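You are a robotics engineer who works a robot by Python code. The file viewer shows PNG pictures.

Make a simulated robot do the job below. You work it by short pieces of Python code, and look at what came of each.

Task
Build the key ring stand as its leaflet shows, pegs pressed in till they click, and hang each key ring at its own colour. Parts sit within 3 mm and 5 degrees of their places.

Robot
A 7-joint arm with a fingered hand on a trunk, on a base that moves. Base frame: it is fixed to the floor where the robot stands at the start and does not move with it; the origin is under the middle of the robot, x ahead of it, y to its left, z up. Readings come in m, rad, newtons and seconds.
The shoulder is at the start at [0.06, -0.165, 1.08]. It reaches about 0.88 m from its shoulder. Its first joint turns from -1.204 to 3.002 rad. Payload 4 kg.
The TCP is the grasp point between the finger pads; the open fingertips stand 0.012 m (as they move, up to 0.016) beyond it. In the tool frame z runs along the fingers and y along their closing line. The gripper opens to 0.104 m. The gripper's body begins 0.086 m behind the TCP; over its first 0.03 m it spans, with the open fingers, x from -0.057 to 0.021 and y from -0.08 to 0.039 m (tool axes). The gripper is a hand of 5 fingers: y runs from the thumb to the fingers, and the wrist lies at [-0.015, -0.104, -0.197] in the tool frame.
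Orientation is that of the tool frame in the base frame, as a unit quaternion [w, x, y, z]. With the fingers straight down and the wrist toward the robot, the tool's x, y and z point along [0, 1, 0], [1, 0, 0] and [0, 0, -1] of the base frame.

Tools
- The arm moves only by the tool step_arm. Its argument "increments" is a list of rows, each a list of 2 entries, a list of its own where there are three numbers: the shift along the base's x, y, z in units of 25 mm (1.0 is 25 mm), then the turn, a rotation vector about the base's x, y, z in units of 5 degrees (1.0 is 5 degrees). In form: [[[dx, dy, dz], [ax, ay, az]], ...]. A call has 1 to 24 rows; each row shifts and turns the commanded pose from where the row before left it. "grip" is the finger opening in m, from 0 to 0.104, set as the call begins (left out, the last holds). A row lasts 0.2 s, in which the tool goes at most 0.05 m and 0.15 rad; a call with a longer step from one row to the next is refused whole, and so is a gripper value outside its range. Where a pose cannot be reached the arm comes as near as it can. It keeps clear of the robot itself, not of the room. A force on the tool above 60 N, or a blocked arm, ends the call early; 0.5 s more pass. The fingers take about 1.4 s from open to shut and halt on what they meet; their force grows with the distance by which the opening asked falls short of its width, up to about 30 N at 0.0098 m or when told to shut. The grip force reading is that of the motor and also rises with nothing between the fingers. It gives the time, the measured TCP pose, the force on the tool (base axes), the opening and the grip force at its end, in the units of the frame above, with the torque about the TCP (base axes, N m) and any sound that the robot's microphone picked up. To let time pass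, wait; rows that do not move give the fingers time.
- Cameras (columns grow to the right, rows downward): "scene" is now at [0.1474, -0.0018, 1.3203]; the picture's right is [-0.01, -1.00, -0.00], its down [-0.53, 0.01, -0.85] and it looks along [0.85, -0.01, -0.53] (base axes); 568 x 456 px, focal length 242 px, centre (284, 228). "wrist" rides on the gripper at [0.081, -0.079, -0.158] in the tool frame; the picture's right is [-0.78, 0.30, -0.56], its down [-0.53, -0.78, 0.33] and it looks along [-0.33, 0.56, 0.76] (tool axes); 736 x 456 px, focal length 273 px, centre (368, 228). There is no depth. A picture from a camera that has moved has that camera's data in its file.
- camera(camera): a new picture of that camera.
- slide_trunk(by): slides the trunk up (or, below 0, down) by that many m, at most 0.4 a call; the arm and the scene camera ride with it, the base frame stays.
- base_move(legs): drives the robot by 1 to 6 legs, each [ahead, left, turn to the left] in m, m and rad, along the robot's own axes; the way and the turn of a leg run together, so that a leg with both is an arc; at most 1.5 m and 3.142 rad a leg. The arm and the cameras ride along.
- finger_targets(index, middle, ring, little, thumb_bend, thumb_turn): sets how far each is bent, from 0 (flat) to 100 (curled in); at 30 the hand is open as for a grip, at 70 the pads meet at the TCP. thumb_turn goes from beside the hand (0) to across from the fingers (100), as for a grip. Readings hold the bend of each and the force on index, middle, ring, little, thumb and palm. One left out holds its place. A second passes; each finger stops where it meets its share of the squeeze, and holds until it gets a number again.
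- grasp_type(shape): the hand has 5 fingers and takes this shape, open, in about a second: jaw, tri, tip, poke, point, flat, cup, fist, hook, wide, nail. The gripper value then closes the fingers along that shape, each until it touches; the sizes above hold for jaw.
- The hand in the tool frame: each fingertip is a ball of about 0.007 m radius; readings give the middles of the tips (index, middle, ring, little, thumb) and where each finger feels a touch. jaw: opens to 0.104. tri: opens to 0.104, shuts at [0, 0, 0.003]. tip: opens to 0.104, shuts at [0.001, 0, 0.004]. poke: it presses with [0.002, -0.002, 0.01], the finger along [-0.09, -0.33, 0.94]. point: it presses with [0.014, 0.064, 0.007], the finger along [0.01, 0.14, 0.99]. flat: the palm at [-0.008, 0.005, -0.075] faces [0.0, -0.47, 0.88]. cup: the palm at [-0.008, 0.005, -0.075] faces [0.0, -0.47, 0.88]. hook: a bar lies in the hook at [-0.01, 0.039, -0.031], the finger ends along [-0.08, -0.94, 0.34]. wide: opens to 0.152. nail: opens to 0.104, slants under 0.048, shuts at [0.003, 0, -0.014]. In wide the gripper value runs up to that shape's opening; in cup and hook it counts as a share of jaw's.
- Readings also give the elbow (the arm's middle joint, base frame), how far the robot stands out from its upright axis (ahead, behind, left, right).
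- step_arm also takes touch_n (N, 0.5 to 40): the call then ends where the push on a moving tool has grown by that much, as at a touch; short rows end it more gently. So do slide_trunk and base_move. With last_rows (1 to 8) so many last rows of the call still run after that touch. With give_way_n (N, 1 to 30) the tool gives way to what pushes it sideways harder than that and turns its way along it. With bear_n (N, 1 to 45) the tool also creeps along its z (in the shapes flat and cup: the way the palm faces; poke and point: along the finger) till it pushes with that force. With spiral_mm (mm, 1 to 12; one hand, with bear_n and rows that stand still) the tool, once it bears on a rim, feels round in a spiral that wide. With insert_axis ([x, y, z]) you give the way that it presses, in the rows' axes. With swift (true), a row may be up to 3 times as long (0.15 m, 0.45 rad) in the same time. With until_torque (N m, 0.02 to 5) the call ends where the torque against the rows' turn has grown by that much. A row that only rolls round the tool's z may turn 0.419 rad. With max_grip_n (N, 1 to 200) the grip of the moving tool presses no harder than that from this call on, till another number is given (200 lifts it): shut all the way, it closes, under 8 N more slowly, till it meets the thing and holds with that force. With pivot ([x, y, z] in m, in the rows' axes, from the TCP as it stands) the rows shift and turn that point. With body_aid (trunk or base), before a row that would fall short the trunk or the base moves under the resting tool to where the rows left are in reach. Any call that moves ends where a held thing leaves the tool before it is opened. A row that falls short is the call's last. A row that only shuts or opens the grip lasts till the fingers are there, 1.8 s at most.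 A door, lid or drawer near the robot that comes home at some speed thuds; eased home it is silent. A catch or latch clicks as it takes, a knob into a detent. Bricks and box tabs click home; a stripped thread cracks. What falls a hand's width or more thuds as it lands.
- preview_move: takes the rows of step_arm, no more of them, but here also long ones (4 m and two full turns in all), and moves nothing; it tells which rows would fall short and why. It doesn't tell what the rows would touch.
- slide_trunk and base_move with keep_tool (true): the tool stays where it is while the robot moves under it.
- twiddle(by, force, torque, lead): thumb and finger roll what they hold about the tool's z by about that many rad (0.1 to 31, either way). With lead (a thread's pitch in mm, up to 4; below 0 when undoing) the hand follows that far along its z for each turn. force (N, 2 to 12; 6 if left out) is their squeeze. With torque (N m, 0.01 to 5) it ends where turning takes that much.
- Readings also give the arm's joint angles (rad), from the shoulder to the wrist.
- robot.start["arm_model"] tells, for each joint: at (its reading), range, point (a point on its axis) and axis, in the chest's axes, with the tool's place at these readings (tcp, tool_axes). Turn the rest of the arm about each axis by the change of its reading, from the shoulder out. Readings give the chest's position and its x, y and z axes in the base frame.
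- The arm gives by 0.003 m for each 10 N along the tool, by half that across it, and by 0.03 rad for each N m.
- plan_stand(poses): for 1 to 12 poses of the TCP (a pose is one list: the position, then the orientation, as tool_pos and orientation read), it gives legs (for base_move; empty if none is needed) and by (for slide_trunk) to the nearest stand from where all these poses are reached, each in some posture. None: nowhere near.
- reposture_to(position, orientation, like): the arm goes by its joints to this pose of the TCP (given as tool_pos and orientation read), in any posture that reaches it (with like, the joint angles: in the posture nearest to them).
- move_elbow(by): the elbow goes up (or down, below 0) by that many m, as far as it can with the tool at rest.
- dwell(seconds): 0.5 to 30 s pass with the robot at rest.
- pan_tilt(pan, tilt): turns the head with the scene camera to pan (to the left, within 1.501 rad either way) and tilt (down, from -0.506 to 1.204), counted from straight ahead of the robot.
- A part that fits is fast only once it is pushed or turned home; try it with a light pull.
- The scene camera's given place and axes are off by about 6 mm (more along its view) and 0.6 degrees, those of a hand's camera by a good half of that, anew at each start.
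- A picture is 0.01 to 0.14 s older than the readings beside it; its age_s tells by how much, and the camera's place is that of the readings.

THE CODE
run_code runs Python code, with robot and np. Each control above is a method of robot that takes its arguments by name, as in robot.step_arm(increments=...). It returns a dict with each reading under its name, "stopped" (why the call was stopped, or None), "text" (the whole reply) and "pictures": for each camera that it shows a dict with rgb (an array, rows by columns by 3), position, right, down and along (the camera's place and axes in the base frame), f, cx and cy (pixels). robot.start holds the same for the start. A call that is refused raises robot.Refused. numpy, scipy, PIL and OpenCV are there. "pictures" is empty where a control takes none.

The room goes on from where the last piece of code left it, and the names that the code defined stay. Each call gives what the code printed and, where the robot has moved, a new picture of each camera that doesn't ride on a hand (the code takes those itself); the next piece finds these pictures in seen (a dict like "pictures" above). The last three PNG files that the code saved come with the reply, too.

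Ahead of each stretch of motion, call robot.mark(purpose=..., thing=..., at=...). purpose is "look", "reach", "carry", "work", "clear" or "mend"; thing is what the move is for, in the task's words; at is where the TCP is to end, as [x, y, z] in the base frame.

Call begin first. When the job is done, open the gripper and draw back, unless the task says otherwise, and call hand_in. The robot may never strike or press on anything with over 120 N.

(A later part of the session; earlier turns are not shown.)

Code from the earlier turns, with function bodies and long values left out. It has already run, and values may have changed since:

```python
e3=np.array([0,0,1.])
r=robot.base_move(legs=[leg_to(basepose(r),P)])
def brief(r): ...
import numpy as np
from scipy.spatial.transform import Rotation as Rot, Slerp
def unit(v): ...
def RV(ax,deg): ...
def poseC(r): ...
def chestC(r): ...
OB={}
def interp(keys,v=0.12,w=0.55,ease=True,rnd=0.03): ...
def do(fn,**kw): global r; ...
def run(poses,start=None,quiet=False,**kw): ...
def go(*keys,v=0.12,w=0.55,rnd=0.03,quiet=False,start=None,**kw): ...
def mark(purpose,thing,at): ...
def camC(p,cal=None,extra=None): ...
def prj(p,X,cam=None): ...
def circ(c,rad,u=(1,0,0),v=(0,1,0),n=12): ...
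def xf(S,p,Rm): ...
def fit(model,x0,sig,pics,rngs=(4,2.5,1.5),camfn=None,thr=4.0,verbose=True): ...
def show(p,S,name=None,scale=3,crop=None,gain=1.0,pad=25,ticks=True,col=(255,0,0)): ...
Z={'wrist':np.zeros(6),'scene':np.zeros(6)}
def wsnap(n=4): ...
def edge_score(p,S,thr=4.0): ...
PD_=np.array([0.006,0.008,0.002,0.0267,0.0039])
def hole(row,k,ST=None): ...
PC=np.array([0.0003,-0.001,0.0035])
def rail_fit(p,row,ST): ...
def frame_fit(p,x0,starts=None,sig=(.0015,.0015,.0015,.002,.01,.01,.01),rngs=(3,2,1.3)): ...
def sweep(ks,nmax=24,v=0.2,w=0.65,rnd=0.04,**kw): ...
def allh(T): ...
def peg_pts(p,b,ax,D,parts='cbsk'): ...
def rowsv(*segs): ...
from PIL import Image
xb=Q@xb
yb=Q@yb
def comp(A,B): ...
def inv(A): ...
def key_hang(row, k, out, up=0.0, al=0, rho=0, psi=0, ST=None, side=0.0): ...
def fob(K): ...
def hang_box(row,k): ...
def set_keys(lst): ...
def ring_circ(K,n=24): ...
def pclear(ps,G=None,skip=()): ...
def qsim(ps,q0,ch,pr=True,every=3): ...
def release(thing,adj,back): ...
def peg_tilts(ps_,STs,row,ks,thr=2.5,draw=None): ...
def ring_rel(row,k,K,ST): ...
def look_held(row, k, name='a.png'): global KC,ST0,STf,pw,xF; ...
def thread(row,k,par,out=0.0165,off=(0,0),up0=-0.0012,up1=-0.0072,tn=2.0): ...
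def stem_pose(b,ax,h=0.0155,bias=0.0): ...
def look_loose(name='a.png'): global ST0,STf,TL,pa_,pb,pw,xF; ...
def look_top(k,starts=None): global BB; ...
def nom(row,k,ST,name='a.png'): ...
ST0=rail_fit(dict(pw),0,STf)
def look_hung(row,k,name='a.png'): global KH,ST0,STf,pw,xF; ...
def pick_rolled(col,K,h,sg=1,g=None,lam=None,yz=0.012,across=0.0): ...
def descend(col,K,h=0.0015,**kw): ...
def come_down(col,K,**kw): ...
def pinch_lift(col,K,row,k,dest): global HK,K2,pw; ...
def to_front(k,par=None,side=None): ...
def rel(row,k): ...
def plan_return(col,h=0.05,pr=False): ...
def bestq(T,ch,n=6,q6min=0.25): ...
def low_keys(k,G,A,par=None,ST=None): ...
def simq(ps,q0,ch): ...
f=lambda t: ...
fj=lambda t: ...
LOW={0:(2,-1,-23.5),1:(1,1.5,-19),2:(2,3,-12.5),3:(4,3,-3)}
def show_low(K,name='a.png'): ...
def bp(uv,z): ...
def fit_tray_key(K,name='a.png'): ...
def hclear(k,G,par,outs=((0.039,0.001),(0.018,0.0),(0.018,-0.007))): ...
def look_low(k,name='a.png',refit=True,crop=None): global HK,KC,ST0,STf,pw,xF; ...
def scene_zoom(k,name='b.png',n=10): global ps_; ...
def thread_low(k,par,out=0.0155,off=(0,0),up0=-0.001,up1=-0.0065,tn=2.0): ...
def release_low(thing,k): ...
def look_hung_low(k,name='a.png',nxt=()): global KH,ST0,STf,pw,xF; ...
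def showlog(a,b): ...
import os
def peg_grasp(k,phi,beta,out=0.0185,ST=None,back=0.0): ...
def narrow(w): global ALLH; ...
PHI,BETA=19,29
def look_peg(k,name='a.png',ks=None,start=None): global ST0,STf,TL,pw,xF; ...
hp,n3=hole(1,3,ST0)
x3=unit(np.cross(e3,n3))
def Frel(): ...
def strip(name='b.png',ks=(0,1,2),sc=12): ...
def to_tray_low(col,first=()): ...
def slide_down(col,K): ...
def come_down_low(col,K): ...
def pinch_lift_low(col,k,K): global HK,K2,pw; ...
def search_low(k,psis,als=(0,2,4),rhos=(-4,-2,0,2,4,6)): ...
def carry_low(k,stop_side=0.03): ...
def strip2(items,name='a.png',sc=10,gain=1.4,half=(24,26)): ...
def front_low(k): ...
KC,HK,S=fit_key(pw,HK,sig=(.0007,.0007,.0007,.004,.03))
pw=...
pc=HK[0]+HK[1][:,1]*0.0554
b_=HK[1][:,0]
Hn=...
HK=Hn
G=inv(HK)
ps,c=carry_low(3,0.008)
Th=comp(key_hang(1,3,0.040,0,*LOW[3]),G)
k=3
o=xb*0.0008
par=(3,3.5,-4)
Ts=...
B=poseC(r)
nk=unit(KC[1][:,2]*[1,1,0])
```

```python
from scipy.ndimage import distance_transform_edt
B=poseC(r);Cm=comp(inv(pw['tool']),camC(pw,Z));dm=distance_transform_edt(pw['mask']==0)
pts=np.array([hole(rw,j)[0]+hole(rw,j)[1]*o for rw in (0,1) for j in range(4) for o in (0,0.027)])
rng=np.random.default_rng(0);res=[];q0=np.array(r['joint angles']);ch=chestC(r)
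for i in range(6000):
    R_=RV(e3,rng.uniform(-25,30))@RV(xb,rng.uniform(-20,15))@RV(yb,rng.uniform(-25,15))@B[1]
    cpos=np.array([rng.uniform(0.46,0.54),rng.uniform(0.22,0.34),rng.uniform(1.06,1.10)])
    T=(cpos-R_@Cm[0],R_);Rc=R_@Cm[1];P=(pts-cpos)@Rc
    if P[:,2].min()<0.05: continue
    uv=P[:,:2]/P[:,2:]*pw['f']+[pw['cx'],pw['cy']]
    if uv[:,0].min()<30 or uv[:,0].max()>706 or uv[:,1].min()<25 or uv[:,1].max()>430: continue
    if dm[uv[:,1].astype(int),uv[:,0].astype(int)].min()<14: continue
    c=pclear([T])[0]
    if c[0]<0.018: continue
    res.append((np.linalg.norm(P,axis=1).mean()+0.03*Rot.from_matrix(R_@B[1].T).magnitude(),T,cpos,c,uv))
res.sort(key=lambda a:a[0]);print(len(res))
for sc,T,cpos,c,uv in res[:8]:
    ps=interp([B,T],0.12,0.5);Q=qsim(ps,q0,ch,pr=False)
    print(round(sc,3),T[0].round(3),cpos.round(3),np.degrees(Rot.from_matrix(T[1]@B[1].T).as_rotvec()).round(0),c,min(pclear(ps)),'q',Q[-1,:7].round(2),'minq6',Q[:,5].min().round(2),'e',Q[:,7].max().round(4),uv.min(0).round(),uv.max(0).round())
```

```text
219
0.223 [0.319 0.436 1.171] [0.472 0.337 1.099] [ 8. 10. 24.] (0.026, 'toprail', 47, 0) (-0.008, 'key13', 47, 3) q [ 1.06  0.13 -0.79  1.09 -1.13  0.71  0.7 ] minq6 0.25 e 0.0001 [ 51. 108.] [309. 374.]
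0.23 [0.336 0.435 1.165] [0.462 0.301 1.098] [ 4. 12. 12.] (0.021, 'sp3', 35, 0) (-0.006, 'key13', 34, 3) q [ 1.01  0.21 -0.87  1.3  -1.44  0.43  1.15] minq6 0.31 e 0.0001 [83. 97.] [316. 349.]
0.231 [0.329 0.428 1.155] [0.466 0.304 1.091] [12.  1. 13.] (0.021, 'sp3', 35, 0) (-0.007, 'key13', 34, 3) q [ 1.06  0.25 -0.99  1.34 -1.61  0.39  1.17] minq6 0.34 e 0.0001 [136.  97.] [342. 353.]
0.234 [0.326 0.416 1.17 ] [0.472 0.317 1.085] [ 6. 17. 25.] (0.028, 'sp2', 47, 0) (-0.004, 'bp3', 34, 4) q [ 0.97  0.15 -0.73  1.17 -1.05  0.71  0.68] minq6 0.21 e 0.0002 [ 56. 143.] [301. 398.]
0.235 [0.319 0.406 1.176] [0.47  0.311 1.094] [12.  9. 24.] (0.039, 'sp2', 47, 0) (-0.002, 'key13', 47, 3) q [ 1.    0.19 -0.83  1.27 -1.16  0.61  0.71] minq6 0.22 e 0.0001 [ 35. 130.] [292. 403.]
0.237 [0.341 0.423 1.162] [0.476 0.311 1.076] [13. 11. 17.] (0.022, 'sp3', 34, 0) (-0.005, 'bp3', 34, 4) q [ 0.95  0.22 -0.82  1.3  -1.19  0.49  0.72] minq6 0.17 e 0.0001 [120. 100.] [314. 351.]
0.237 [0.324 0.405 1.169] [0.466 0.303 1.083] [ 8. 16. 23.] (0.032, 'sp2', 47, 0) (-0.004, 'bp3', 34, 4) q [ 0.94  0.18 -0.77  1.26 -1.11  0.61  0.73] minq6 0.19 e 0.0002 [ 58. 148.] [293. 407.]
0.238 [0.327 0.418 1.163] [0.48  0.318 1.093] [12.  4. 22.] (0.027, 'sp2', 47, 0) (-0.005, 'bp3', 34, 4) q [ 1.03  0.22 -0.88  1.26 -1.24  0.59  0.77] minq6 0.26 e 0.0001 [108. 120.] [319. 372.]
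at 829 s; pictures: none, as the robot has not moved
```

```python
def viewchk(T):
    c=comp(T,Cm);P=(pts-c[0])@c[1];uv=P[:,:2]/P[:,2:]*pw['f']+[pw['cx'],pw['cy']];ok=(uv[:,0]>0)&(uv[:,0]<735)&(uv[:,1]>0)&(uv[:,1]<455)
    return c[0].round(3),uv.min(0).round(),uv.max(0).round(),round(dm[uv[ok,1].astype(int),uv[ok,0].astype(int)].min())
for rv,p in (((8,2,16),(0.345,0.412,1.16)),((5,2,18),(0.345,0.412,1.16)),((3,0,20),(0.345,0.415,1.155))):
    R_=Rot.from_rotvec(np.radians(rv)).as_matrix();T=(np.array(p),R_@B[1]);Rm=Rot.from_rotvec(np.radians(np.array(rv)*[0.5,0.5,0.8])).as_matrix()@B[1]
    KK=[(np.array([0.378,0.358,1.04]),Rm),(np.array([0.36,0.375,1.12]),T[1]),T]
    ps=sweep(KK,v=0.13,w=0.5);print(rv,viewchk(T),len(ps),sorted(pclear(ps))[:4]);simq(ps,q0,ch)
```

```text
check: n 12 arm (0.035, 'leaflet', 0) hand (0.015, 'leaflet', 6) ikerr 0.0 jmargin 0.56 q end [ 1.07  0.31 -0.99  1.4  -1.49  0.46  1.17] elbow [0.756 0.08  1.125]
(8, 2, 16) (array([0.488, 0.292, 1.103]), array([143., 122.]), array([330., 348.]), 33) 12 [(0.015, 'bp3', 47, 4), (0.015, 'leaflet', 3, 6), (0.016, 'tray', 12, 0), (0.018, 'key13', 47, 1)]
   q end [ 1.08  0.32 -1.    1.4  -1.48  0.45  1.17] elbow [0.76 0.08 1.13] ikerr 0.0002 min clr 0.035 min q6 0.28 margin 0.56 min elbow z 1.01
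check: n 12 arm (0.036, 'leaflet', 0) hand (0.016, 'tray', 0) ikerr 0.0 jmargin 0.57 q end [ 1.09  0.3  -0.98  1.37 -1.42  0.53  1.15] elbow [0.754 0.084 1.13 ]
(5, 2, 18) (array([0.493, 0.294, 1.111]), array([142., 132.]), array([331., 352.]), 30) 12 [(0.014, 'bp3', 47, 4), (0.016, 'tray', 12, 0), (0.017, 'key13', 47, 1), (0.018, 'key13', 47, 2)]
   q end [ 1.1   0.31 -0.99  1.37 -1.41  0.52  1.15] elbow [0.76 0.08 1.13] ikerr 0.0002 min clr 0.036 min q6 0.29 margin 0.56 min elbow z 1.01
check: n 12 arm (0.036, 'leaflet', 0) hand (0.016, 'tray', 0) ikerr 0.0 jmargin 0.57 q end [ 1.12  0.29 -0.98  1.32 -1.39  0.6   1.12] elbow [0.749 0.088 1.137]
(3, 0, 20) (array([0.499, 0.301, 1.115]), array([157., 139.]), array([339., 353.]), 22) 12 [(0.014, 'bp3', 47, 4), (0.016, 'tray', 12, 0), (0.017, 'key13', 47, 1), (0.018, 'key13', 47, 2)]
   q end [ 1.12  0.29 -0.99  1.32 -1.38  0.6   1.12] elbow [0.75 0.09 1.14] ikerr 0.0002 min clr 0.036 min q6 0.32 margin 0.57 min elbow z 1.01
at 829 s; pictures: none, as the robot has not moved
```

```python
rv=(6,2,18);R_=Rot.from_rotvec(np.radians(rv)).as_matrix();T=(np.array([0.345,0.405,1.142]),R_@B[1]);Rm=Rot.from_rotvec(np.radians(np.array(rv)*[0.5,0.5,0.8])).as_matrix()@B[1]
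KK=[(np.array([0.380,0.356,1.04]),Rm),(np.array([0.362,0.374,1.11]),T[1]),T]
ps=sweep(KK,v=0.13,w=0.5);print(viewchk(T),len(ps),sorted(pclear(ps))[:4]);simq(ps,q0,ch)
if min(pclear(ps))[0]>0.01:
    mark('clear','key ring stand',T[0]);run(ps)
    pw=wsnap(16);Image.fromarray(np.clip(pw['rgb']*1.25,0,255).astype(np.uint8)).crop((0,30,420,456)).resize((1260,1278),Image.LANCZOS).save('a.png')
```

```text
check: n 11 arm (0.036, 'leaflet', 0) hand (0.016, 'tray', 0) ikerr 0.0 jmargin 0.57 q end [ 1.05  0.32 -0.99  1.39 -1.41  0.49  1.11] elbow [0.758 0.077 1.119]
(array([0.493, 0.288, 1.09 ]), array([179., 145.]), array([343., 363.]), 9) 11 [(0.016, 'bp3', 47, 4), (0.016, 'tray', 12, 0), (0.018, 'key13', 47, 1), (0.02, 'key13', 47, 2)]
   q end [ 1.06  0.32 -1.    1.39 -1.4   0.48  1.1 ] elbow [0.76 0.08 1.12] ikerr 0.0002 min clr 0.036 min q6 0.28 margin 0.56 min elbow z 1.01
stopped None | tcpC [0.3458 0.4042 1.1417] F [-0.8134 -1.1655 -0.6   ] M [-0.0138 -0.0247 -0.01  ] w 0.0216 gf 0.0
  axesC [ 0.009 -0.267 -0.964] [-0.868 -0.48   0.125] [-0.496  0.835 -0.236] q [1.065, 0.332, -1.021, 1.401, -1.395, 0.468, 1.108]
  ff [0.0, 0.1, 0.0, 0.0, 0.0, 0.1] bend [59.0, 93.0, 95.0, 96.0, 62.0, 100.0] baseC [ 0.5018 -0.2756] 90.3 chestz 1.273 elbowC [0.7583 0.0766 1.1259]
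  >> joints allow a turn about the tool's z of: [1.571, -3.84]
at 832 s; pictures: scene, a.png
```

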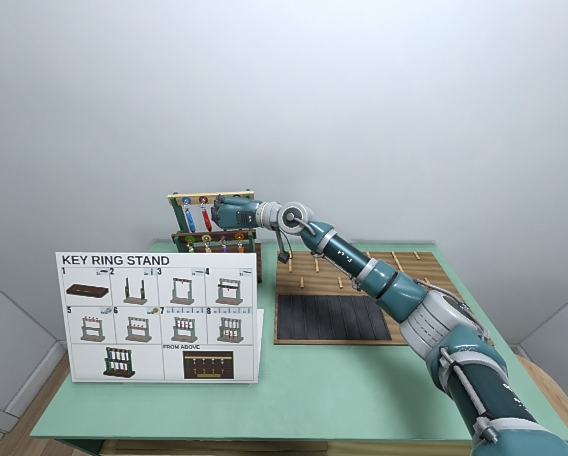

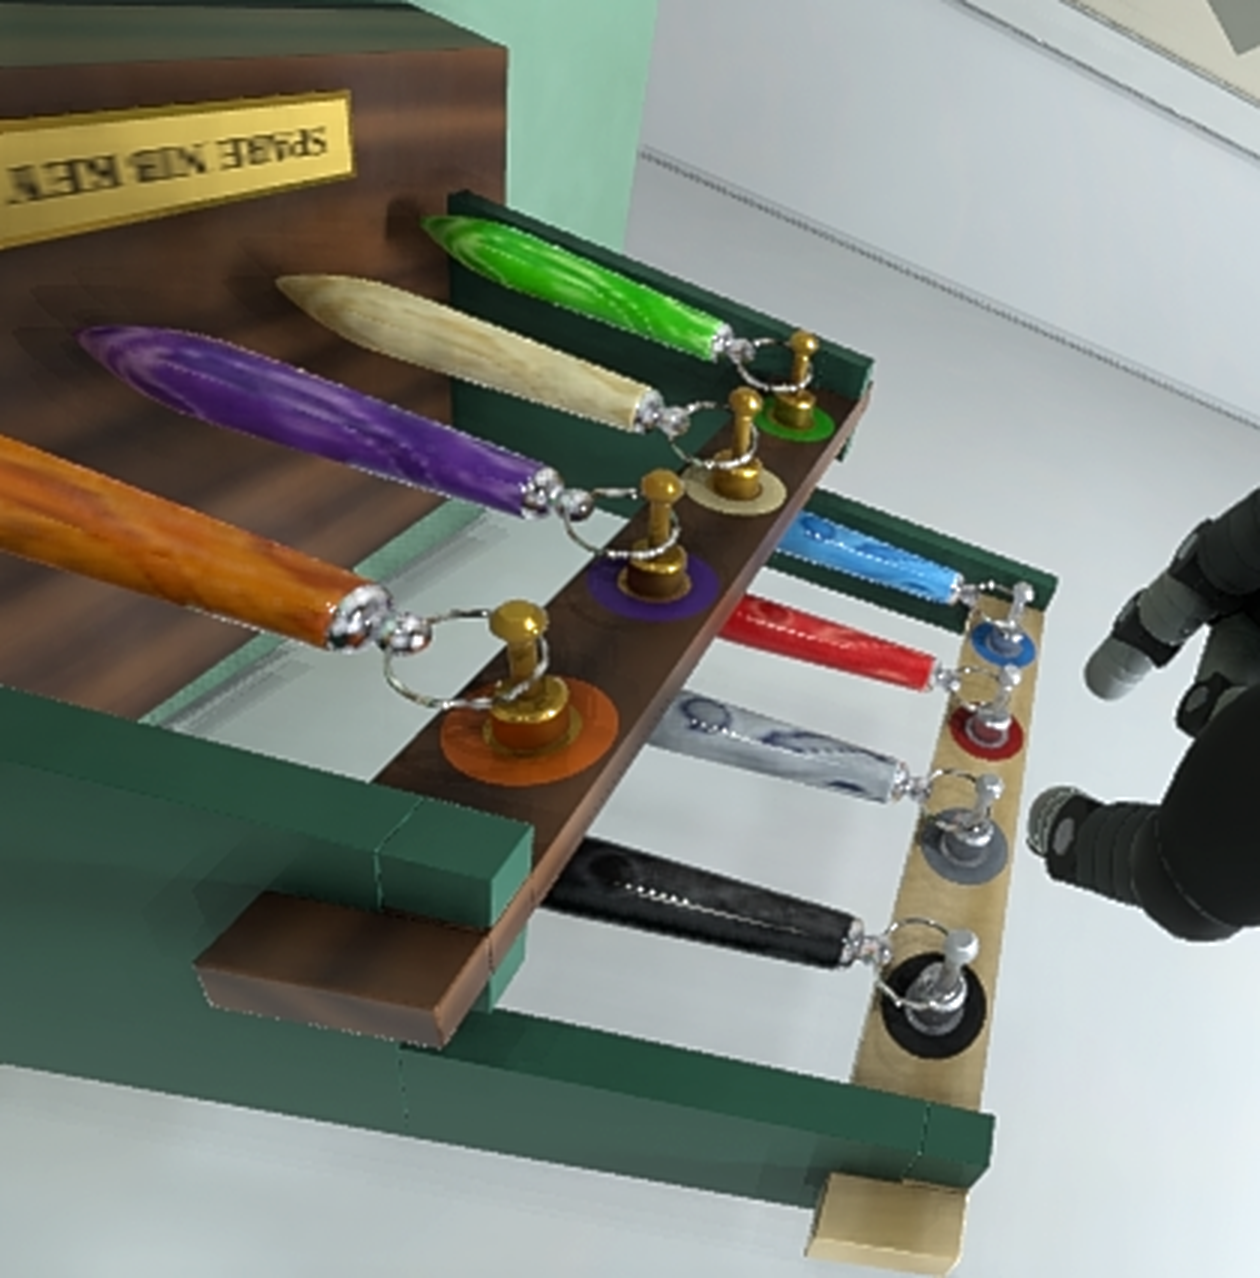

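```python
q=dict(pw);xF,STf=frame_fit(q,np.r_[0,0,0.0005,0,0,0,0],[np.r_[dx,dy,dz,0,0,0,0] for dx,dy,dz in ((0,0,0),(0.002,0,0),(-.002,0,0),(0,.002,0),(0,-.002,0),(0,0,.002),(0,0,-.002))])
STa=rail_fit(dict(pw),1,STf);STb=rail_fit(dict(pw),0,STf)
peg_tilts([pw],[STb],0,range(4));peg_tilts([pw],[STa],1,range(4))
PW_side=(dict(pw),STa,STb)
strip2([(0,j,STb) for j in range(4)]+[(1,j,STa) for j in range(4)],sc=7,half=(28,34),gain=1.3)
```

```text
base shift [-1.1 -0.5  2.5] yaw 0.13 sway 0.2 rock L,R [ 0.12 -0.09] score 238
fit med|res| px [(0.44, 151)]
 change [-0.5  0.8 -0.1] mm [0.62 0.11 0.31] deg  sd [0.2 0.2 0.1] [0.29 0.08 0.13]
fit med|res| px [(0.26, 101)]
 change [-0.5  0.5  0.5] mm [0.07 0.06 0.29] deg  sd [0.4 0.4 0.1] [0.33 0.1  0.21]
0 0 tilt right,up deg [ 2.1 -2.8] sd [2.3 0.9] base [ 0.  0. -0.] score 36 of 53
0 1 tilt right,up deg [ 1.7 -4.3] sd [1.9 0.9] base [0.  0.2 0.1] score 33 of 53
0 2 tilt right,up deg [-0.4 -3.1] sd [1.3 0.7] base [-0.  -0.1  0.1] score 37 of 53
0 3 tilt right,up deg [ 0.1 -3.3] sd [1.  0.7] base [ 0.  -0.1  0. ] score 30 of 53
1 0 tilt right,up deg [-0.8 -3.3] sd [3.6 1. ] base [-0.   0.1 -0.1] score 34 of 53
1 1 tilt right,up deg [-0.2 -2.3] sd [2.3 0.9] base [-0.  -0.   0.2] score 31 of 53
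1 2 tilt right,up deg [ 0.6 -3.2] sd [1.6 0.8] base [-0.   0.2 -0. ] score 32 of 53
1 3 tilt right,up deg [ 3.1 -4.1] sd [0.9 0.6] base [ 0.  -0.2  0.1] score 36 of 53
at 832 s; pictures: a.png
```

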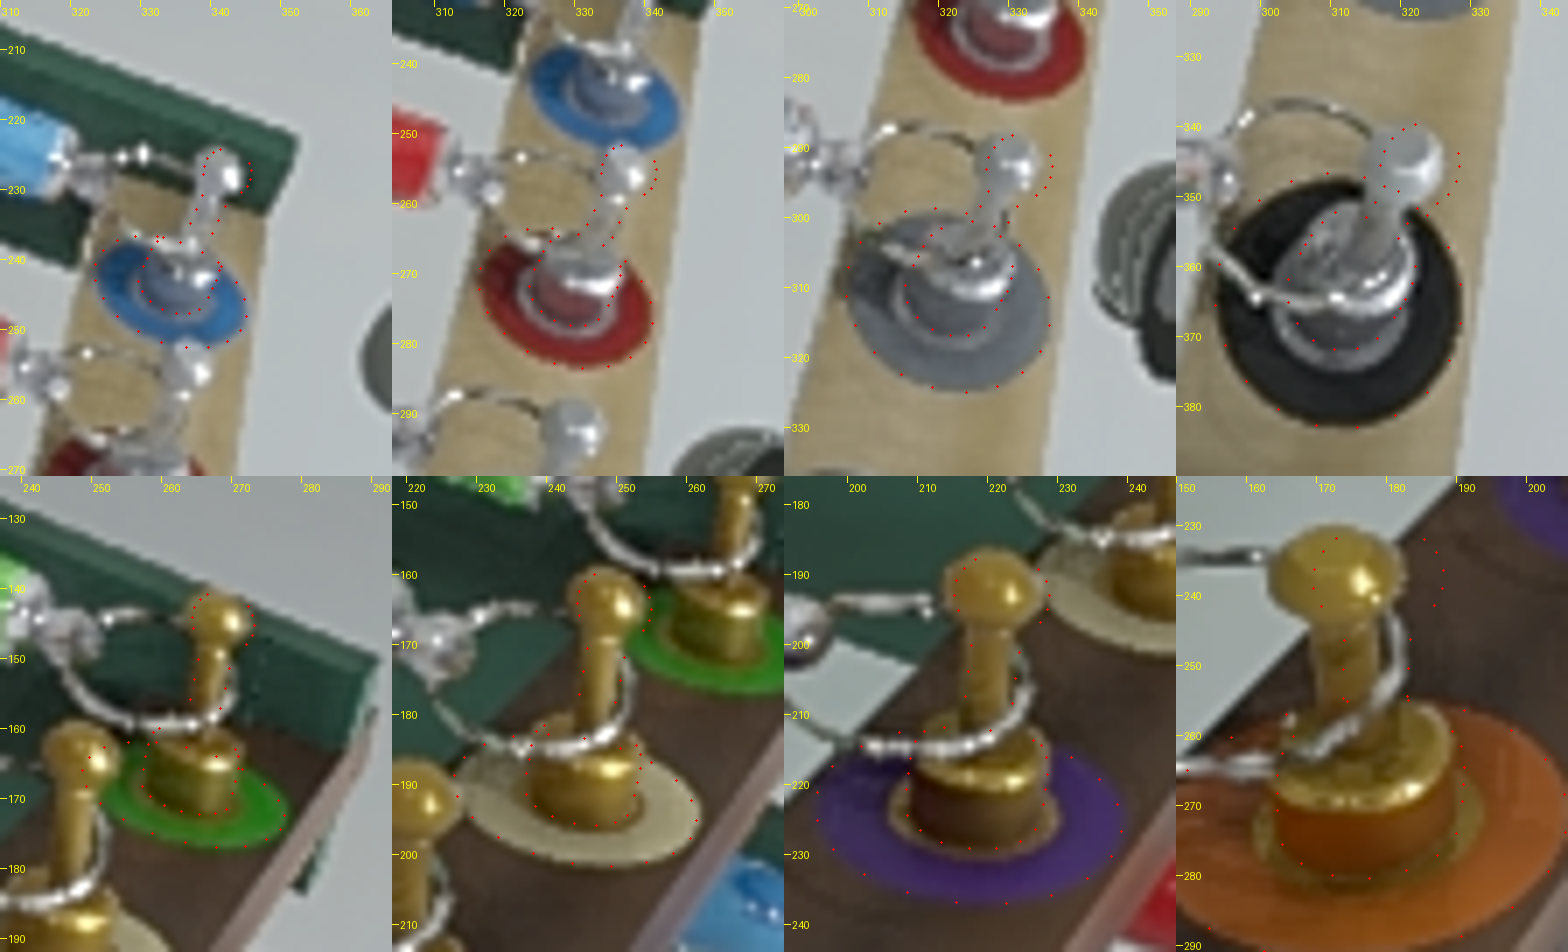

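```python
pw=wsnap(30)
def peg_fit2(p,ST,row,k,sb=0.0004):
    hp,n=hole(row,k,ST);Rr=ST[3+row][1][1];M=camC(p,Z)[1]
    # disc first
    md0=lambda y,i:xf(circ([0,0,0],0.0135,n=36),hp+M[:,:2]@y,Rr)
    y,_=fit(md0,np.zeros(2),[.001,.001],[p],(2,1.3),thr=2.5,verbose=False);h2=hp+M[:,:2]@y
    def md(x,i):
        ax=unit(Rr@np.array([x[0],x[1],1.0]));return peg_pts(p,h2+Rr@x[2:5],ax,PD_)
    out=[]
    for a,b_ in ((0,-.055),(.05,-.07),(0,-.09),(0,-.02),(-.03,-.055)):
        x,sd=fit(md,np.r_[a,b_,0,0,0],[.06,.15,sb,sb,.0004],[p],(2,1.3),thr=2.0,verbose=False);out.append((edge_score(p,md(x,0),2.0),x,sd))
    s_,x,sd=max(out,key=lambda a:a[0]);kn=x[2:4]+x[:2]*0.0267
    print(row,k,'tilt',np.degrees(x[:2]).round(1),'sd',np.degrees(sd[:2]).round(1),'base',(x[2:5]*1000).round(1),'knob off mm',(kn*1000).round(1),'score',round(s_),'| pitches of starts',[round(float(np.degrees(o[1][1])),1) for o in out])
    return np.r_[md(x,0),md0(y,0)],prj(p,hp+n*0.013)[0]
ims=[]
for row,ST in ((0,STb),(1,STa)):
    for k in range(4):
        S,c=peg_fit2(pw,ST,row,k)
        if row==0:
            show(pw,S,'t.png',scale=14,crop=(int(c[0]-20),int(c[1]-22),int(c[0]+20),int(c[1]+24)),gain=1.3);ims.append(Image.open('t.png').copy())
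w,h=ims[0].size;W_=Image.new('RGB',(w*2,h*2))
for i,im_ in enumerate(ims): W_.paste(im_,((i%2)*w,(i//2)*h))
W_.save('a.png');os.remove('t.png')
```

```text
0 0 tilt [ 2.7 -2.7] sd [1.9 0.9] base [0.  0.1 0. ] knob off mm [ 1.3 -1.2] score 24 | pitches of starts [-2.7, -2.7, -2.7, -2.7, -2.7]
0 1 tilt [ 1.8 -3.8] sd [1.7 0.9] base [ 0.1  0.3 -0. ] knob off mm [ 0.9 -1.5] score 19 | pitches of starts [-3.3, -3.5, -3.4, -3.8, -3.3]
0 2 tilt [-0.3 -3.1] sd [1.2 0.7] base [-0.1 -0.2  0.1] knob off mm [-0.3 -1.6] score 24 | pitches of starts [-3.2, -3.4, -3.1, -3.1, -3.1]
0 3 tilt [ 0.4 -3.5] sd [0.9 0.6] base [-0.  -0.1  0. ] knob off mm [ 0.2 -1.7] score 20 | pitches of starts [-3.4, -3.5, -3.4, -3.3, -3.4]
1 0 tilt [ 0.7 -3.3] sd [2.4 0.9] base [-0.   0.1 -0. ] knob off mm [ 0.3 -1.4] score 22 | pitches of starts [-3.3, -3.4, -4.1, -3.2, -3.4]
1 1 tilt [-0.4 -2.5] sd [1.8 0.8] base [-0.1  0.   0.1] knob off mm [-0.3 -1.1] score 19 | pitches of starts [-2.5, -2.4, -2.8, -2.4, -2.6]
1 2 tilt [ 0.  -3.3] sd [1.4 0.8] base [-0.   0.2 -0.1] knob off mm [ 0.  -1.3] score 20 | pitches of starts [-3.2, -3.2, -3.2, -3.1, -3.3]
1 3 tilt [ 3.2 -4. ] sd [0.9 0.6] base [-0.  -0.2  0. ] knob off mm [ 1.5 -2.1] score 21 | pitches of starts [-4.1, -4.0, -4.2, -1.5, -1.9]
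at 832 s; pictures: a.png
```

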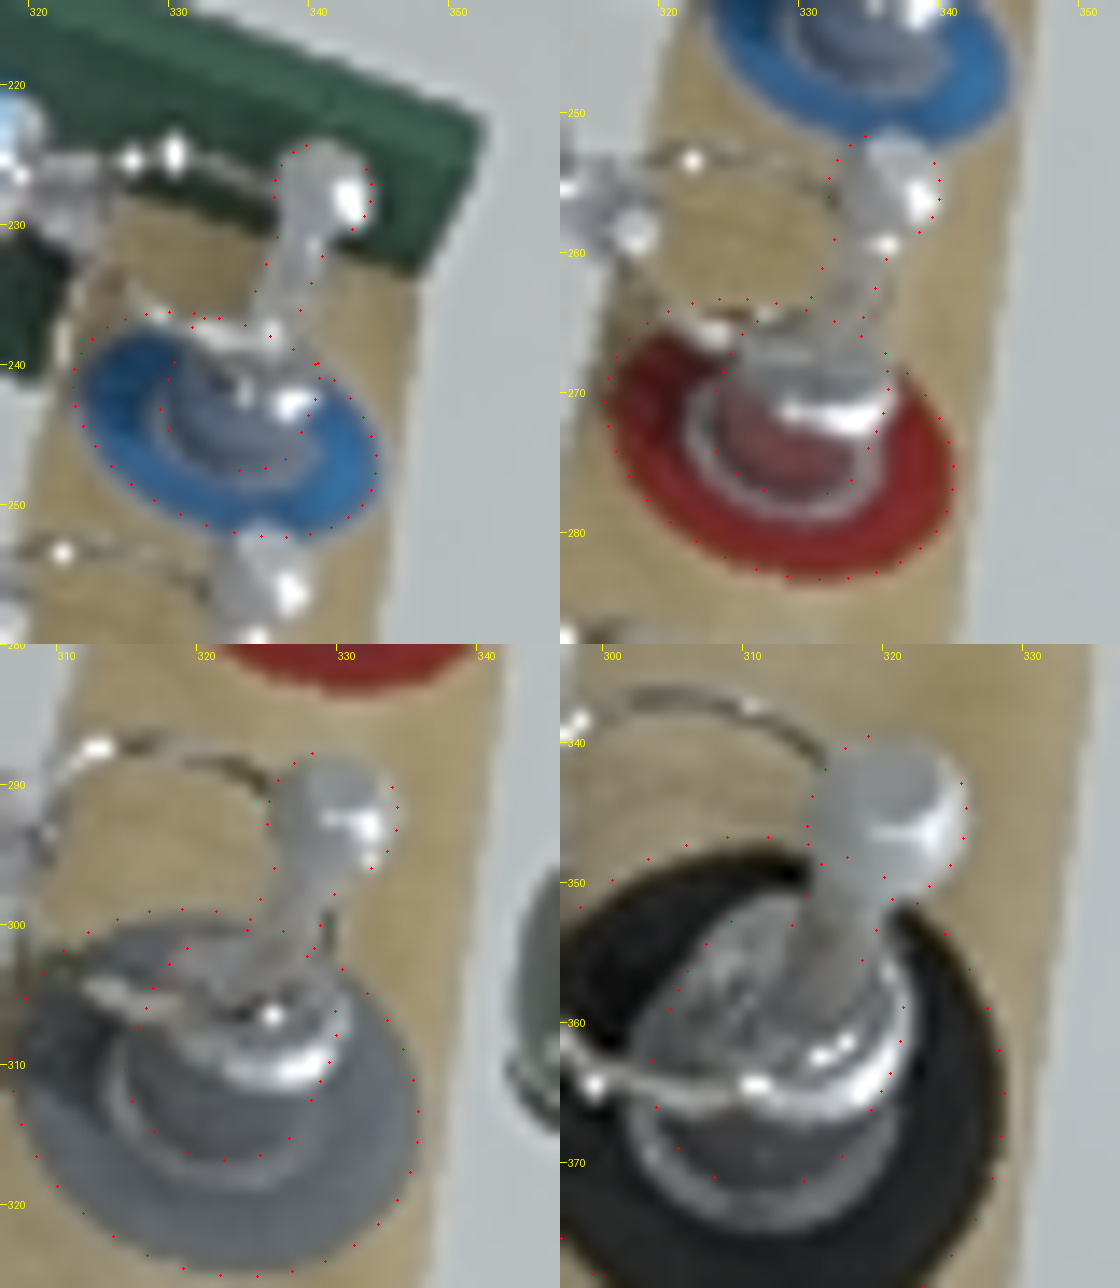

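```python
narrow(0.016);set_keys([(rw,j) for rw in (0,1) for j in range(4)])
B=poseC(r);T1=peg_grasp(3,PHI,BETA,out=0.0285,back=0.018);T0=peg_grasp(3,PHI,BETA,out=0.0285)
rv=Rot.from_matrix(T1[1]@B[1].T).as_rotvec();f=lambda t:Rot.from_rotvec(rv*t).as_matrix()@B[1];print(np.degrees(rv).round())
KK=[(np.array([0.365,0.378,1.10]),f(0.25)),(np.array([0.378,0.368,1.055]),f(0.75)),T1]
ps=sweep(KK,v=0.10,w=0.45,rnd=0.02);print(len(ps),sorted(pclear(ps))[:5],pclear([T0],skip=('bp3',)));Q=qsim(ps+[T0],r['joint angles'],chestC(r),every=2)
for o in (0.016,0.018,0.020):
    Kk=key_hang(1,3,o,-0.0088,0,0,0,side=0.001);S=allh(T0);RC=ring_circ(Kk,48)[:,:3];D=np.linalg.norm(S[:,None,:3]-RC,axis=2)-S[:,3:4]-0.0007;FB=fob(Kk);D2=np.linalg.norm(S[:,None,:3]-FB[:,:3],axis=2)-S[:,3:4]-FB[:,3];print(o,D.min().round(4),D.min(1).argmin(),D2.min().round(4))
```

```text
[-18.   9. -18.]
check: n 9 arm (0.04, 'leaflet', 8) hand (0.016, 'leaflet', 7) ikerr 0.0 jmargin 0.57 q end [ 0.73  0.34 -0.9   1.59 -2.29  0.37  2.08] elbow [0.766 0.013 1.037]
9 [(0.011, 'bp3', 34, 8), (0.011, 'bp3', 47, 7), (0.012, 'bp3', 47, 6), (0.017, 'leaflet', 3, 4), (0.018, 'leaflet', 3, 5)] [(-0.002, 'key13', 34, 0)]
   0 [ 1.06  0.34 -1.02  1.41 -1.4   0.46  1.12] e 0.0000 elb [0.76 0.08 1.12] clr 0.064
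   2 [ 1.02  0.4  -1.08  1.5  -1.48  0.36  1.27] e 0.0000 elb [0.78 0.06 1.11] clr 0.056
   4 [ 0.99  0.46 -1.16  1.57 -1.77  0.24  1.66] e 0.0001 elb [0.8  0.05 1.11] clr 0.054
   6 [ 0.81  0.4  -0.99  1.6  -2.18  0.32  2.01] e 0.0000 elb [0.78 0.03 1.06] clr 0.048
   8 [ 0.73  0.34 -0.91  1.59 -2.29  0.37  2.09] e 0.0002 elb [0.77 0.01 1.04] clr 0.041
   9 [ 0.79  0.34 -0.95  1.51 -2.21  0.32  2.05] e 0.0001 elb [0.76 0.03 1.05] clr 0.042
0.016 0.0029 47 0.0151
0.018 0.0011 47 0.0146
0.02 -0.0005 47 0.0143
at 832 s; pictures: none, as the robot has not moved
```

```python
import inspect
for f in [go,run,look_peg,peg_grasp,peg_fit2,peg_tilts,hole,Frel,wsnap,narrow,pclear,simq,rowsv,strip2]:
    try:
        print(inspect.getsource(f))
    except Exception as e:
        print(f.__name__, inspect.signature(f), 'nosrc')
print(len(ps), ps[0][0], ps[-1][0])
print(poseC())
```

```text
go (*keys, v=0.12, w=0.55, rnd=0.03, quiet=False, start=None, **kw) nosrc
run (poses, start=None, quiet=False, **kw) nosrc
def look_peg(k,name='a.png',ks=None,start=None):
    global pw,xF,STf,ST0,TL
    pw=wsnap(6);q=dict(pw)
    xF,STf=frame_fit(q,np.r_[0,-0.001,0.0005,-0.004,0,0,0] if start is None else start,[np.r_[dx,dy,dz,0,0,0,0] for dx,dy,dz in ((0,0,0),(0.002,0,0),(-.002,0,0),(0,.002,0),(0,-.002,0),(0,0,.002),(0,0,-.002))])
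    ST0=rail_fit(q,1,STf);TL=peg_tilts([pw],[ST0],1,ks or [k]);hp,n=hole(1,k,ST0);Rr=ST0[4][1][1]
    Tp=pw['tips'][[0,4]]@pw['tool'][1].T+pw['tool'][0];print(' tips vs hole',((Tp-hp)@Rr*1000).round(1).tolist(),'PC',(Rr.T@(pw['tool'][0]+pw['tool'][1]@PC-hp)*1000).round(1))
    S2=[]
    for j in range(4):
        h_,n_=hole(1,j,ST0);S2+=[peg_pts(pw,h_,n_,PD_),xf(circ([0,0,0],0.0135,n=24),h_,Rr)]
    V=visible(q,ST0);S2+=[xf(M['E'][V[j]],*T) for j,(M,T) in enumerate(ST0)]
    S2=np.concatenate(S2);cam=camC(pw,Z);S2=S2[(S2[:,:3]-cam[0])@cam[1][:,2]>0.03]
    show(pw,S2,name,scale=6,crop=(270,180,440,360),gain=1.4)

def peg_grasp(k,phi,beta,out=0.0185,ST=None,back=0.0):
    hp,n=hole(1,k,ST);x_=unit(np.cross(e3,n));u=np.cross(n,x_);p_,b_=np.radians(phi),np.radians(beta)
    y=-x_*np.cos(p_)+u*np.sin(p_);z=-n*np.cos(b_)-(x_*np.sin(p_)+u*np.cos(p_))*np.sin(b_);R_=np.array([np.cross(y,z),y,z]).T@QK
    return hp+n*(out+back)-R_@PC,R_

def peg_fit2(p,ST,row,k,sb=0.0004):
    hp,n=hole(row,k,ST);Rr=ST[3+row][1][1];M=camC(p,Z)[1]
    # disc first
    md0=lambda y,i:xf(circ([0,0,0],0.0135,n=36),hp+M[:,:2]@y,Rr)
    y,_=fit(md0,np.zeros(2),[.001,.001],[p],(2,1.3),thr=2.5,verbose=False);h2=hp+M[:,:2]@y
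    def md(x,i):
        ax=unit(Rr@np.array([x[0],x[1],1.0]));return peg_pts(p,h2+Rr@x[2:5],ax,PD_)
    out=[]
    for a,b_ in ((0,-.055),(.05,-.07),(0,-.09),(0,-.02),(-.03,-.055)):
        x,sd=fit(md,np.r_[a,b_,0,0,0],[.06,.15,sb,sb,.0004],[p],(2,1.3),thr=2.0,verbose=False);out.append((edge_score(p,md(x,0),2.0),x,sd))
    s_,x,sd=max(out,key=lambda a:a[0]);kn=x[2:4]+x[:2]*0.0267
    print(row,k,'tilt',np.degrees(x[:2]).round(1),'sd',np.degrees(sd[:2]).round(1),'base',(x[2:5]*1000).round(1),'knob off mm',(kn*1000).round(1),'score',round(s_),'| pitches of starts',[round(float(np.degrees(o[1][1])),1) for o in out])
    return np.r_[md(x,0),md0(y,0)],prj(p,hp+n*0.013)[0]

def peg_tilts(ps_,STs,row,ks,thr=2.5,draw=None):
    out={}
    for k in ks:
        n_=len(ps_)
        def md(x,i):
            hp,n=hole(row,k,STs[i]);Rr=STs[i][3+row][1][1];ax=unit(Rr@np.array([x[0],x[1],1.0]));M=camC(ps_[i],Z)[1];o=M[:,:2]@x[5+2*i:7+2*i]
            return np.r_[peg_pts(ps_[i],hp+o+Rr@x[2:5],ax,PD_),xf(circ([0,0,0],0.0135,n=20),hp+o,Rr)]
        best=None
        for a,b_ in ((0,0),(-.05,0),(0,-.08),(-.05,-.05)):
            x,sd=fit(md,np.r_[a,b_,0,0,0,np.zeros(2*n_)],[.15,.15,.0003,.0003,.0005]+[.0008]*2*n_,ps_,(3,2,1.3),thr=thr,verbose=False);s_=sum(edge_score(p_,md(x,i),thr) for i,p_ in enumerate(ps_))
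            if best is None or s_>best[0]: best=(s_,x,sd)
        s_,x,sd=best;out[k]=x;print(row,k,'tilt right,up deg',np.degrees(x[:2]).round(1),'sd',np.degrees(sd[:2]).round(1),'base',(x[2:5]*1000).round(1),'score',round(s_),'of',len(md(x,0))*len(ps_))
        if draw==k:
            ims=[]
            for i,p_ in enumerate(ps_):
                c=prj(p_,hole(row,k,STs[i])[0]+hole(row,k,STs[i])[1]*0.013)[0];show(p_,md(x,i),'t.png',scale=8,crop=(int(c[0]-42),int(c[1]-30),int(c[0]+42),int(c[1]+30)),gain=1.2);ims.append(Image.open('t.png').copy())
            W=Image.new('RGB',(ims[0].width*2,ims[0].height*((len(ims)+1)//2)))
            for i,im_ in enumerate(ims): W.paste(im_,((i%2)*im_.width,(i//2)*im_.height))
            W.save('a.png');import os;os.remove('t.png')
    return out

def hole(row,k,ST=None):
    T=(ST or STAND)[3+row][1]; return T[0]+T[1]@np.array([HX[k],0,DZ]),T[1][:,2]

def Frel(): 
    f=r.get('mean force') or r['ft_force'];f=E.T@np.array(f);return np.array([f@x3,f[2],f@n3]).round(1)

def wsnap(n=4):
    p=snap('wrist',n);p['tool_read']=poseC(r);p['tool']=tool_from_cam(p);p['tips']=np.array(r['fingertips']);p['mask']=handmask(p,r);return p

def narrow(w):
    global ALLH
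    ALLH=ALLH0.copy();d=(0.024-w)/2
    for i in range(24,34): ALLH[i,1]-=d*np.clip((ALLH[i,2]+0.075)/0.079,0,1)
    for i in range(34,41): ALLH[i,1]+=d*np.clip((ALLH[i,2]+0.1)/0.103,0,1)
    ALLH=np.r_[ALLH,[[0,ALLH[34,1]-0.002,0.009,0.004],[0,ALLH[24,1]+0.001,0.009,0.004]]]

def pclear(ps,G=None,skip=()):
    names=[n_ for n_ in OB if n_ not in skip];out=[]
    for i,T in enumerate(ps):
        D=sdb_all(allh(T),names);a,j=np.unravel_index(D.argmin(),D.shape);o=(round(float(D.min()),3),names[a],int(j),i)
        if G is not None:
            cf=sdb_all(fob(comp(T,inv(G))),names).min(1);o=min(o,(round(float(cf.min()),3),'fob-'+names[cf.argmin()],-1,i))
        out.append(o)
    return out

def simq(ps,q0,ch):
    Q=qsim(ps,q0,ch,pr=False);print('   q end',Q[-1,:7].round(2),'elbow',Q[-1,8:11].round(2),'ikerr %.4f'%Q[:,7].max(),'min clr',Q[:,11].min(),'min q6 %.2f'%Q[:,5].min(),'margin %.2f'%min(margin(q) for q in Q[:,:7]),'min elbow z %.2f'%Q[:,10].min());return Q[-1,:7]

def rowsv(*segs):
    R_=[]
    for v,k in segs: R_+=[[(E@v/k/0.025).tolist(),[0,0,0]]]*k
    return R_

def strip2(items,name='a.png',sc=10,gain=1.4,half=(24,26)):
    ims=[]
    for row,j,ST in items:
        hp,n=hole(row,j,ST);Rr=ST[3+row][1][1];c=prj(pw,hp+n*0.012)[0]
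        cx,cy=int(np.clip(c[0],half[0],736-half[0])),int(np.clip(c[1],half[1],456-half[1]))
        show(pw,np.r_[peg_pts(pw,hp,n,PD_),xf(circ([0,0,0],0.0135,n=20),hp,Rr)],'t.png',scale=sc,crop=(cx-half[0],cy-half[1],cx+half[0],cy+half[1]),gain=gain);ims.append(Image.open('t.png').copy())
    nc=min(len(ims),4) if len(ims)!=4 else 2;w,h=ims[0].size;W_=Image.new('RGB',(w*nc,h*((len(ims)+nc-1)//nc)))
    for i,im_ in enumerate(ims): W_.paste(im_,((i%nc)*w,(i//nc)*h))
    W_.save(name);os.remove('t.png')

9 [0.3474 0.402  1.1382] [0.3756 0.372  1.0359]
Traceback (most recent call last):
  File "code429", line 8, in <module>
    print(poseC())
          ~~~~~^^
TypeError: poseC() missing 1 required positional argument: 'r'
at 832 s; pictures: none, as the robot has not moved
```

```python
T=poseC(r);print(T[0].round(4),T[1].round(3))
for p_ in ps: print(p_[0].round(4),p_[1][:,2].round(3))
print(pclear(ps))
print(PHI,BETA,T0[0],T1[0],PC,x3,n3)
print(r.keys())
print(r['text'])
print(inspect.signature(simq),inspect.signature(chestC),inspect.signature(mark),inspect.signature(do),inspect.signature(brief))
print(list(OB))
```

```text
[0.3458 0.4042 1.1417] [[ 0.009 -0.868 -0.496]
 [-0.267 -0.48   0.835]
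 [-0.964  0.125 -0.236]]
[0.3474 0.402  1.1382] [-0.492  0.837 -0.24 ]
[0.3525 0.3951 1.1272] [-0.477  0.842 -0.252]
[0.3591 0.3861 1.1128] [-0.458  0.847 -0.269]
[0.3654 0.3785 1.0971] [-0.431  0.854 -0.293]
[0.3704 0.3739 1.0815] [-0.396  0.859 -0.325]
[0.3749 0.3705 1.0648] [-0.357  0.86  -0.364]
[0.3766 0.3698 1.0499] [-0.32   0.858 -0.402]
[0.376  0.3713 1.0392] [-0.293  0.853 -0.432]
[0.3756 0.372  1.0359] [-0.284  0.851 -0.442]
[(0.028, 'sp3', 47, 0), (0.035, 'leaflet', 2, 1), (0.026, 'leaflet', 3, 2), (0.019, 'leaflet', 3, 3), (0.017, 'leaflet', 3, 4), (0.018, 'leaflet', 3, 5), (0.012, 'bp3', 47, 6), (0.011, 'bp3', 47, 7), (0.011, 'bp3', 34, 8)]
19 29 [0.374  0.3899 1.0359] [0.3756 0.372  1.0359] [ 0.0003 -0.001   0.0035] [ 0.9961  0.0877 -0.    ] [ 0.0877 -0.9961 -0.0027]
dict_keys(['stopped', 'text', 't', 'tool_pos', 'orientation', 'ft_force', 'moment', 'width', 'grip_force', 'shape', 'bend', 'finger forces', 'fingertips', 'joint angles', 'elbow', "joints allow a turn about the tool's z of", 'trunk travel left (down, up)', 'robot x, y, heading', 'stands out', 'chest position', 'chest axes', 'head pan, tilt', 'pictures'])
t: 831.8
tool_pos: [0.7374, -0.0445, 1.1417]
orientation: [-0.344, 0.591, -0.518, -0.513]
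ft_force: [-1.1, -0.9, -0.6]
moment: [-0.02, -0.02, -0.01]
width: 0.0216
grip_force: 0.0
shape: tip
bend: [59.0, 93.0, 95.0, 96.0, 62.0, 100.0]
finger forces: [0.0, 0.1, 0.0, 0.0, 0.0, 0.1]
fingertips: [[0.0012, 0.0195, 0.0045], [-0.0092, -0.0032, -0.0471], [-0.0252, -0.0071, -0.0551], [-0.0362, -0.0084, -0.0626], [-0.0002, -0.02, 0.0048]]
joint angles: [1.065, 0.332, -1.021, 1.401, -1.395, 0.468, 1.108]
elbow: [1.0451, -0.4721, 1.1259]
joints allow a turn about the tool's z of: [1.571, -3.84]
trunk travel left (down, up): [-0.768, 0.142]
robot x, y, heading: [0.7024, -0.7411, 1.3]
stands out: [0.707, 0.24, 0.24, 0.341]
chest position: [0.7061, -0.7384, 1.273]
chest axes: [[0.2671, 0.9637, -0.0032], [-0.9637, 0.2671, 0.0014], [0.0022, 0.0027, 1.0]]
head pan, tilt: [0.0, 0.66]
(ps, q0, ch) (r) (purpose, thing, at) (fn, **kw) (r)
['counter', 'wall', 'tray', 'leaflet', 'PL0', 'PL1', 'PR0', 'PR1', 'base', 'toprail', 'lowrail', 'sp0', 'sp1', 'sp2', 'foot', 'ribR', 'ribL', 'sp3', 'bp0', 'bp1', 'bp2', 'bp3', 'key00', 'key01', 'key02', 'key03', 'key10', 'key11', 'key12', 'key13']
at 832 s; pictures: none, as the robot has not moved
```

```python
q_=simq(ps,np.array(r['joint angles']),chestC(r))
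mark('mend','brass peg at orange',T0[0])
narrow(0.016)
run(ps,grip=0.016)
print(poseC(r)[0].round(4),Frel(),r['stopped'])
look_peg(3,ks=[3])
```

```text
q end [ 0.73  0.34 -0.91  1.59 -2.29  0.37  2.09] elbow [0.77 0.01 1.04] ikerr 0.0002 min clr 0.041 min q6 0.24 margin 0.57 min elbow z 1.04
stopped None | tcpC [0.3749 0.3738 1.0355] F [-0.7135  0.3177  0.3   ] M [ 0.0027 -0.0096  0.03  ] w 0.0191 gf 0.0
  axesC [-0.258 -0.511 -0.82 ] [-0.924 -0.119  0.364] [-0.284  0.852 -0.441] q [0.717, 0.326, -0.885, 1.583, -2.269, 0.379, 2.044]
  ff [0.1, 0.0, 0.1, 0.1, 0.0, 0.0] bend [64.0, 93.0, 95.0, 96.0, 63.0, 100.0] baseC [ 0.5018 -0.2756] 90.3 chestz 1.2737 elbowC [0.7622 0.009  1.0367]
  >> joints allow a turn about the tool's z of: [0.873, -4.363]
[0.3749 0.3738 1.0355] [-0.7  0.3 -0.4] None
 base shift [ 0.1 -0.3  1.3] yaw -0.13 sway 0.17 rock L,R [0.06 0.03] score 169
fit med|res| px [(0.32, 83)]
 change [-0.2  0.2  0. ] mm [0.02 0.12 0.3 ] deg  sd [0.2 0.4 0.1] [0.34 0.1  0.24]
1 3 tilt right,up deg [0. 0.] sd [8.6 8.6] base [0. 0. 0.] score 2 of 53
 tips vs hole [[-17.4, 5.3, 44.8], [11.0, -4.4, 44.9]] PC [-1.9  0.2 44.6]
at 834 s; pictures: scene, a.png
```

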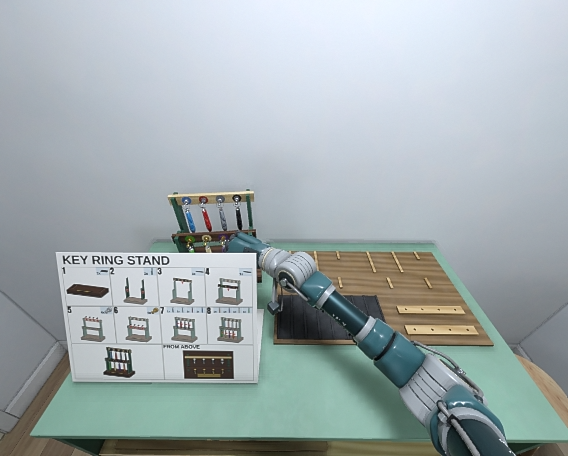

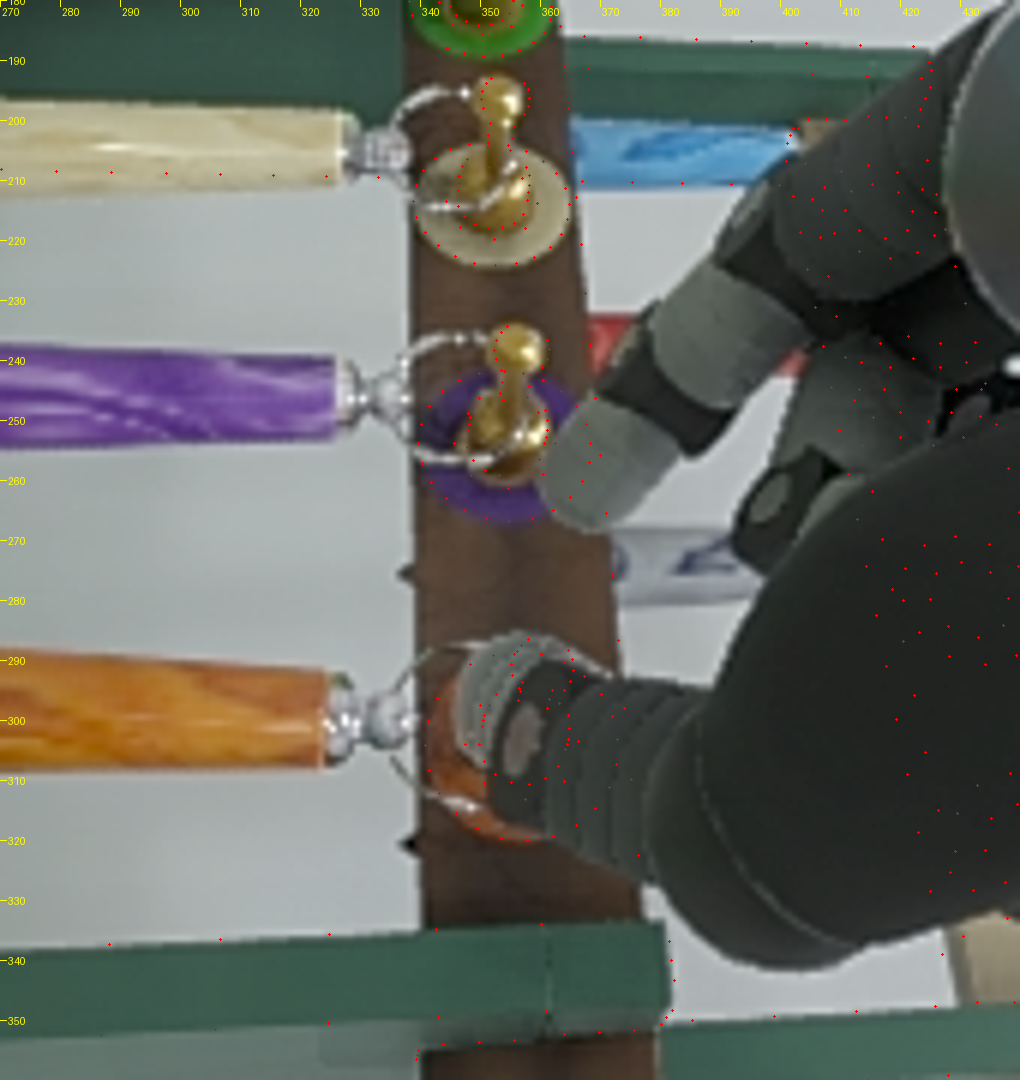

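```python
print(np.array(r['fingertips'])[[0,4]], r['width'])
hp,n=hole(1,3,ST0);Rr=ST0[4][1][1]
Tg=peg_grasp(3,PHI,BETA,out=0.0285,ST=ST0);Tg=(Tg[0]+Rr@np.array([-0.0003,-0.00135,0]),Tg[1])
print('move',(Rr.T@(Tg[0]-pw['tool'][0])*1000).round(1))
mark('mend','brass peg at orange',Tg[0])
go(Tg,start=pw['tool'],v=0.03,touch_n=2.2)
print(Frel())
look_peg(3,ks=[2])
```

```text
[[ 0.0009  0.0153  0.0042]
 [ 0.0003 -0.0147  0.0027]] 0.0191
move [  1.6  -1.6 -16.1]
stopped None | tcpC [0.3738 0.3899 1.0337] F [-0.3032 -0.3976 -0.7   ] M [ 0.0054 -0.0192  0.02  ] w 0.0191 gf 0.1
  axesC [-0.257 -0.51  -0.821] [-0.924 -0.121  0.364] [-0.285  0.852 -0.44 ] q [0.78, 0.33, -0.937, 1.513, -2.197, 0.332, 2.019]
  ff [0.0, 0.0, 0.1, 0.0, 0.0, 0.0] bend [64.0, 93.0, 95.0, 96.0, 63.0, 100.0] baseC [ 0.5019 -0.2756] 90.3 chestz 1.2714 elbowC [0.7611 0.0241 1.05  ]
  >> joints allow a turn about the tool's z of: [0.873, -4.363]
[-0.3 -0.7  0.4]
 base shift [0.1 0.4 0.1] yaw -0.1 sway 0.03 rock L,R [ 0.12 -0.05] score 165
fit med|res| px [(0.33, 74)]
 change [-0.2  0.2 -0. ] mm [ 0.05 -0.13  0.15] deg  sd [0.3 0.4 0.1] [0.34 0.1  0.25]
1 2 tilt right,up deg [-2.3  2.3] sd [2.1 1. ] base [-0.1  0.   0.1] score 19 of 53
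 tips vs hole [[-16.5, 4.0, 28.1], [11.9, -5.7, 28.0]] PC [-1.  -1.1 27.8]
at 837 s; pictures: scene, a.png
```

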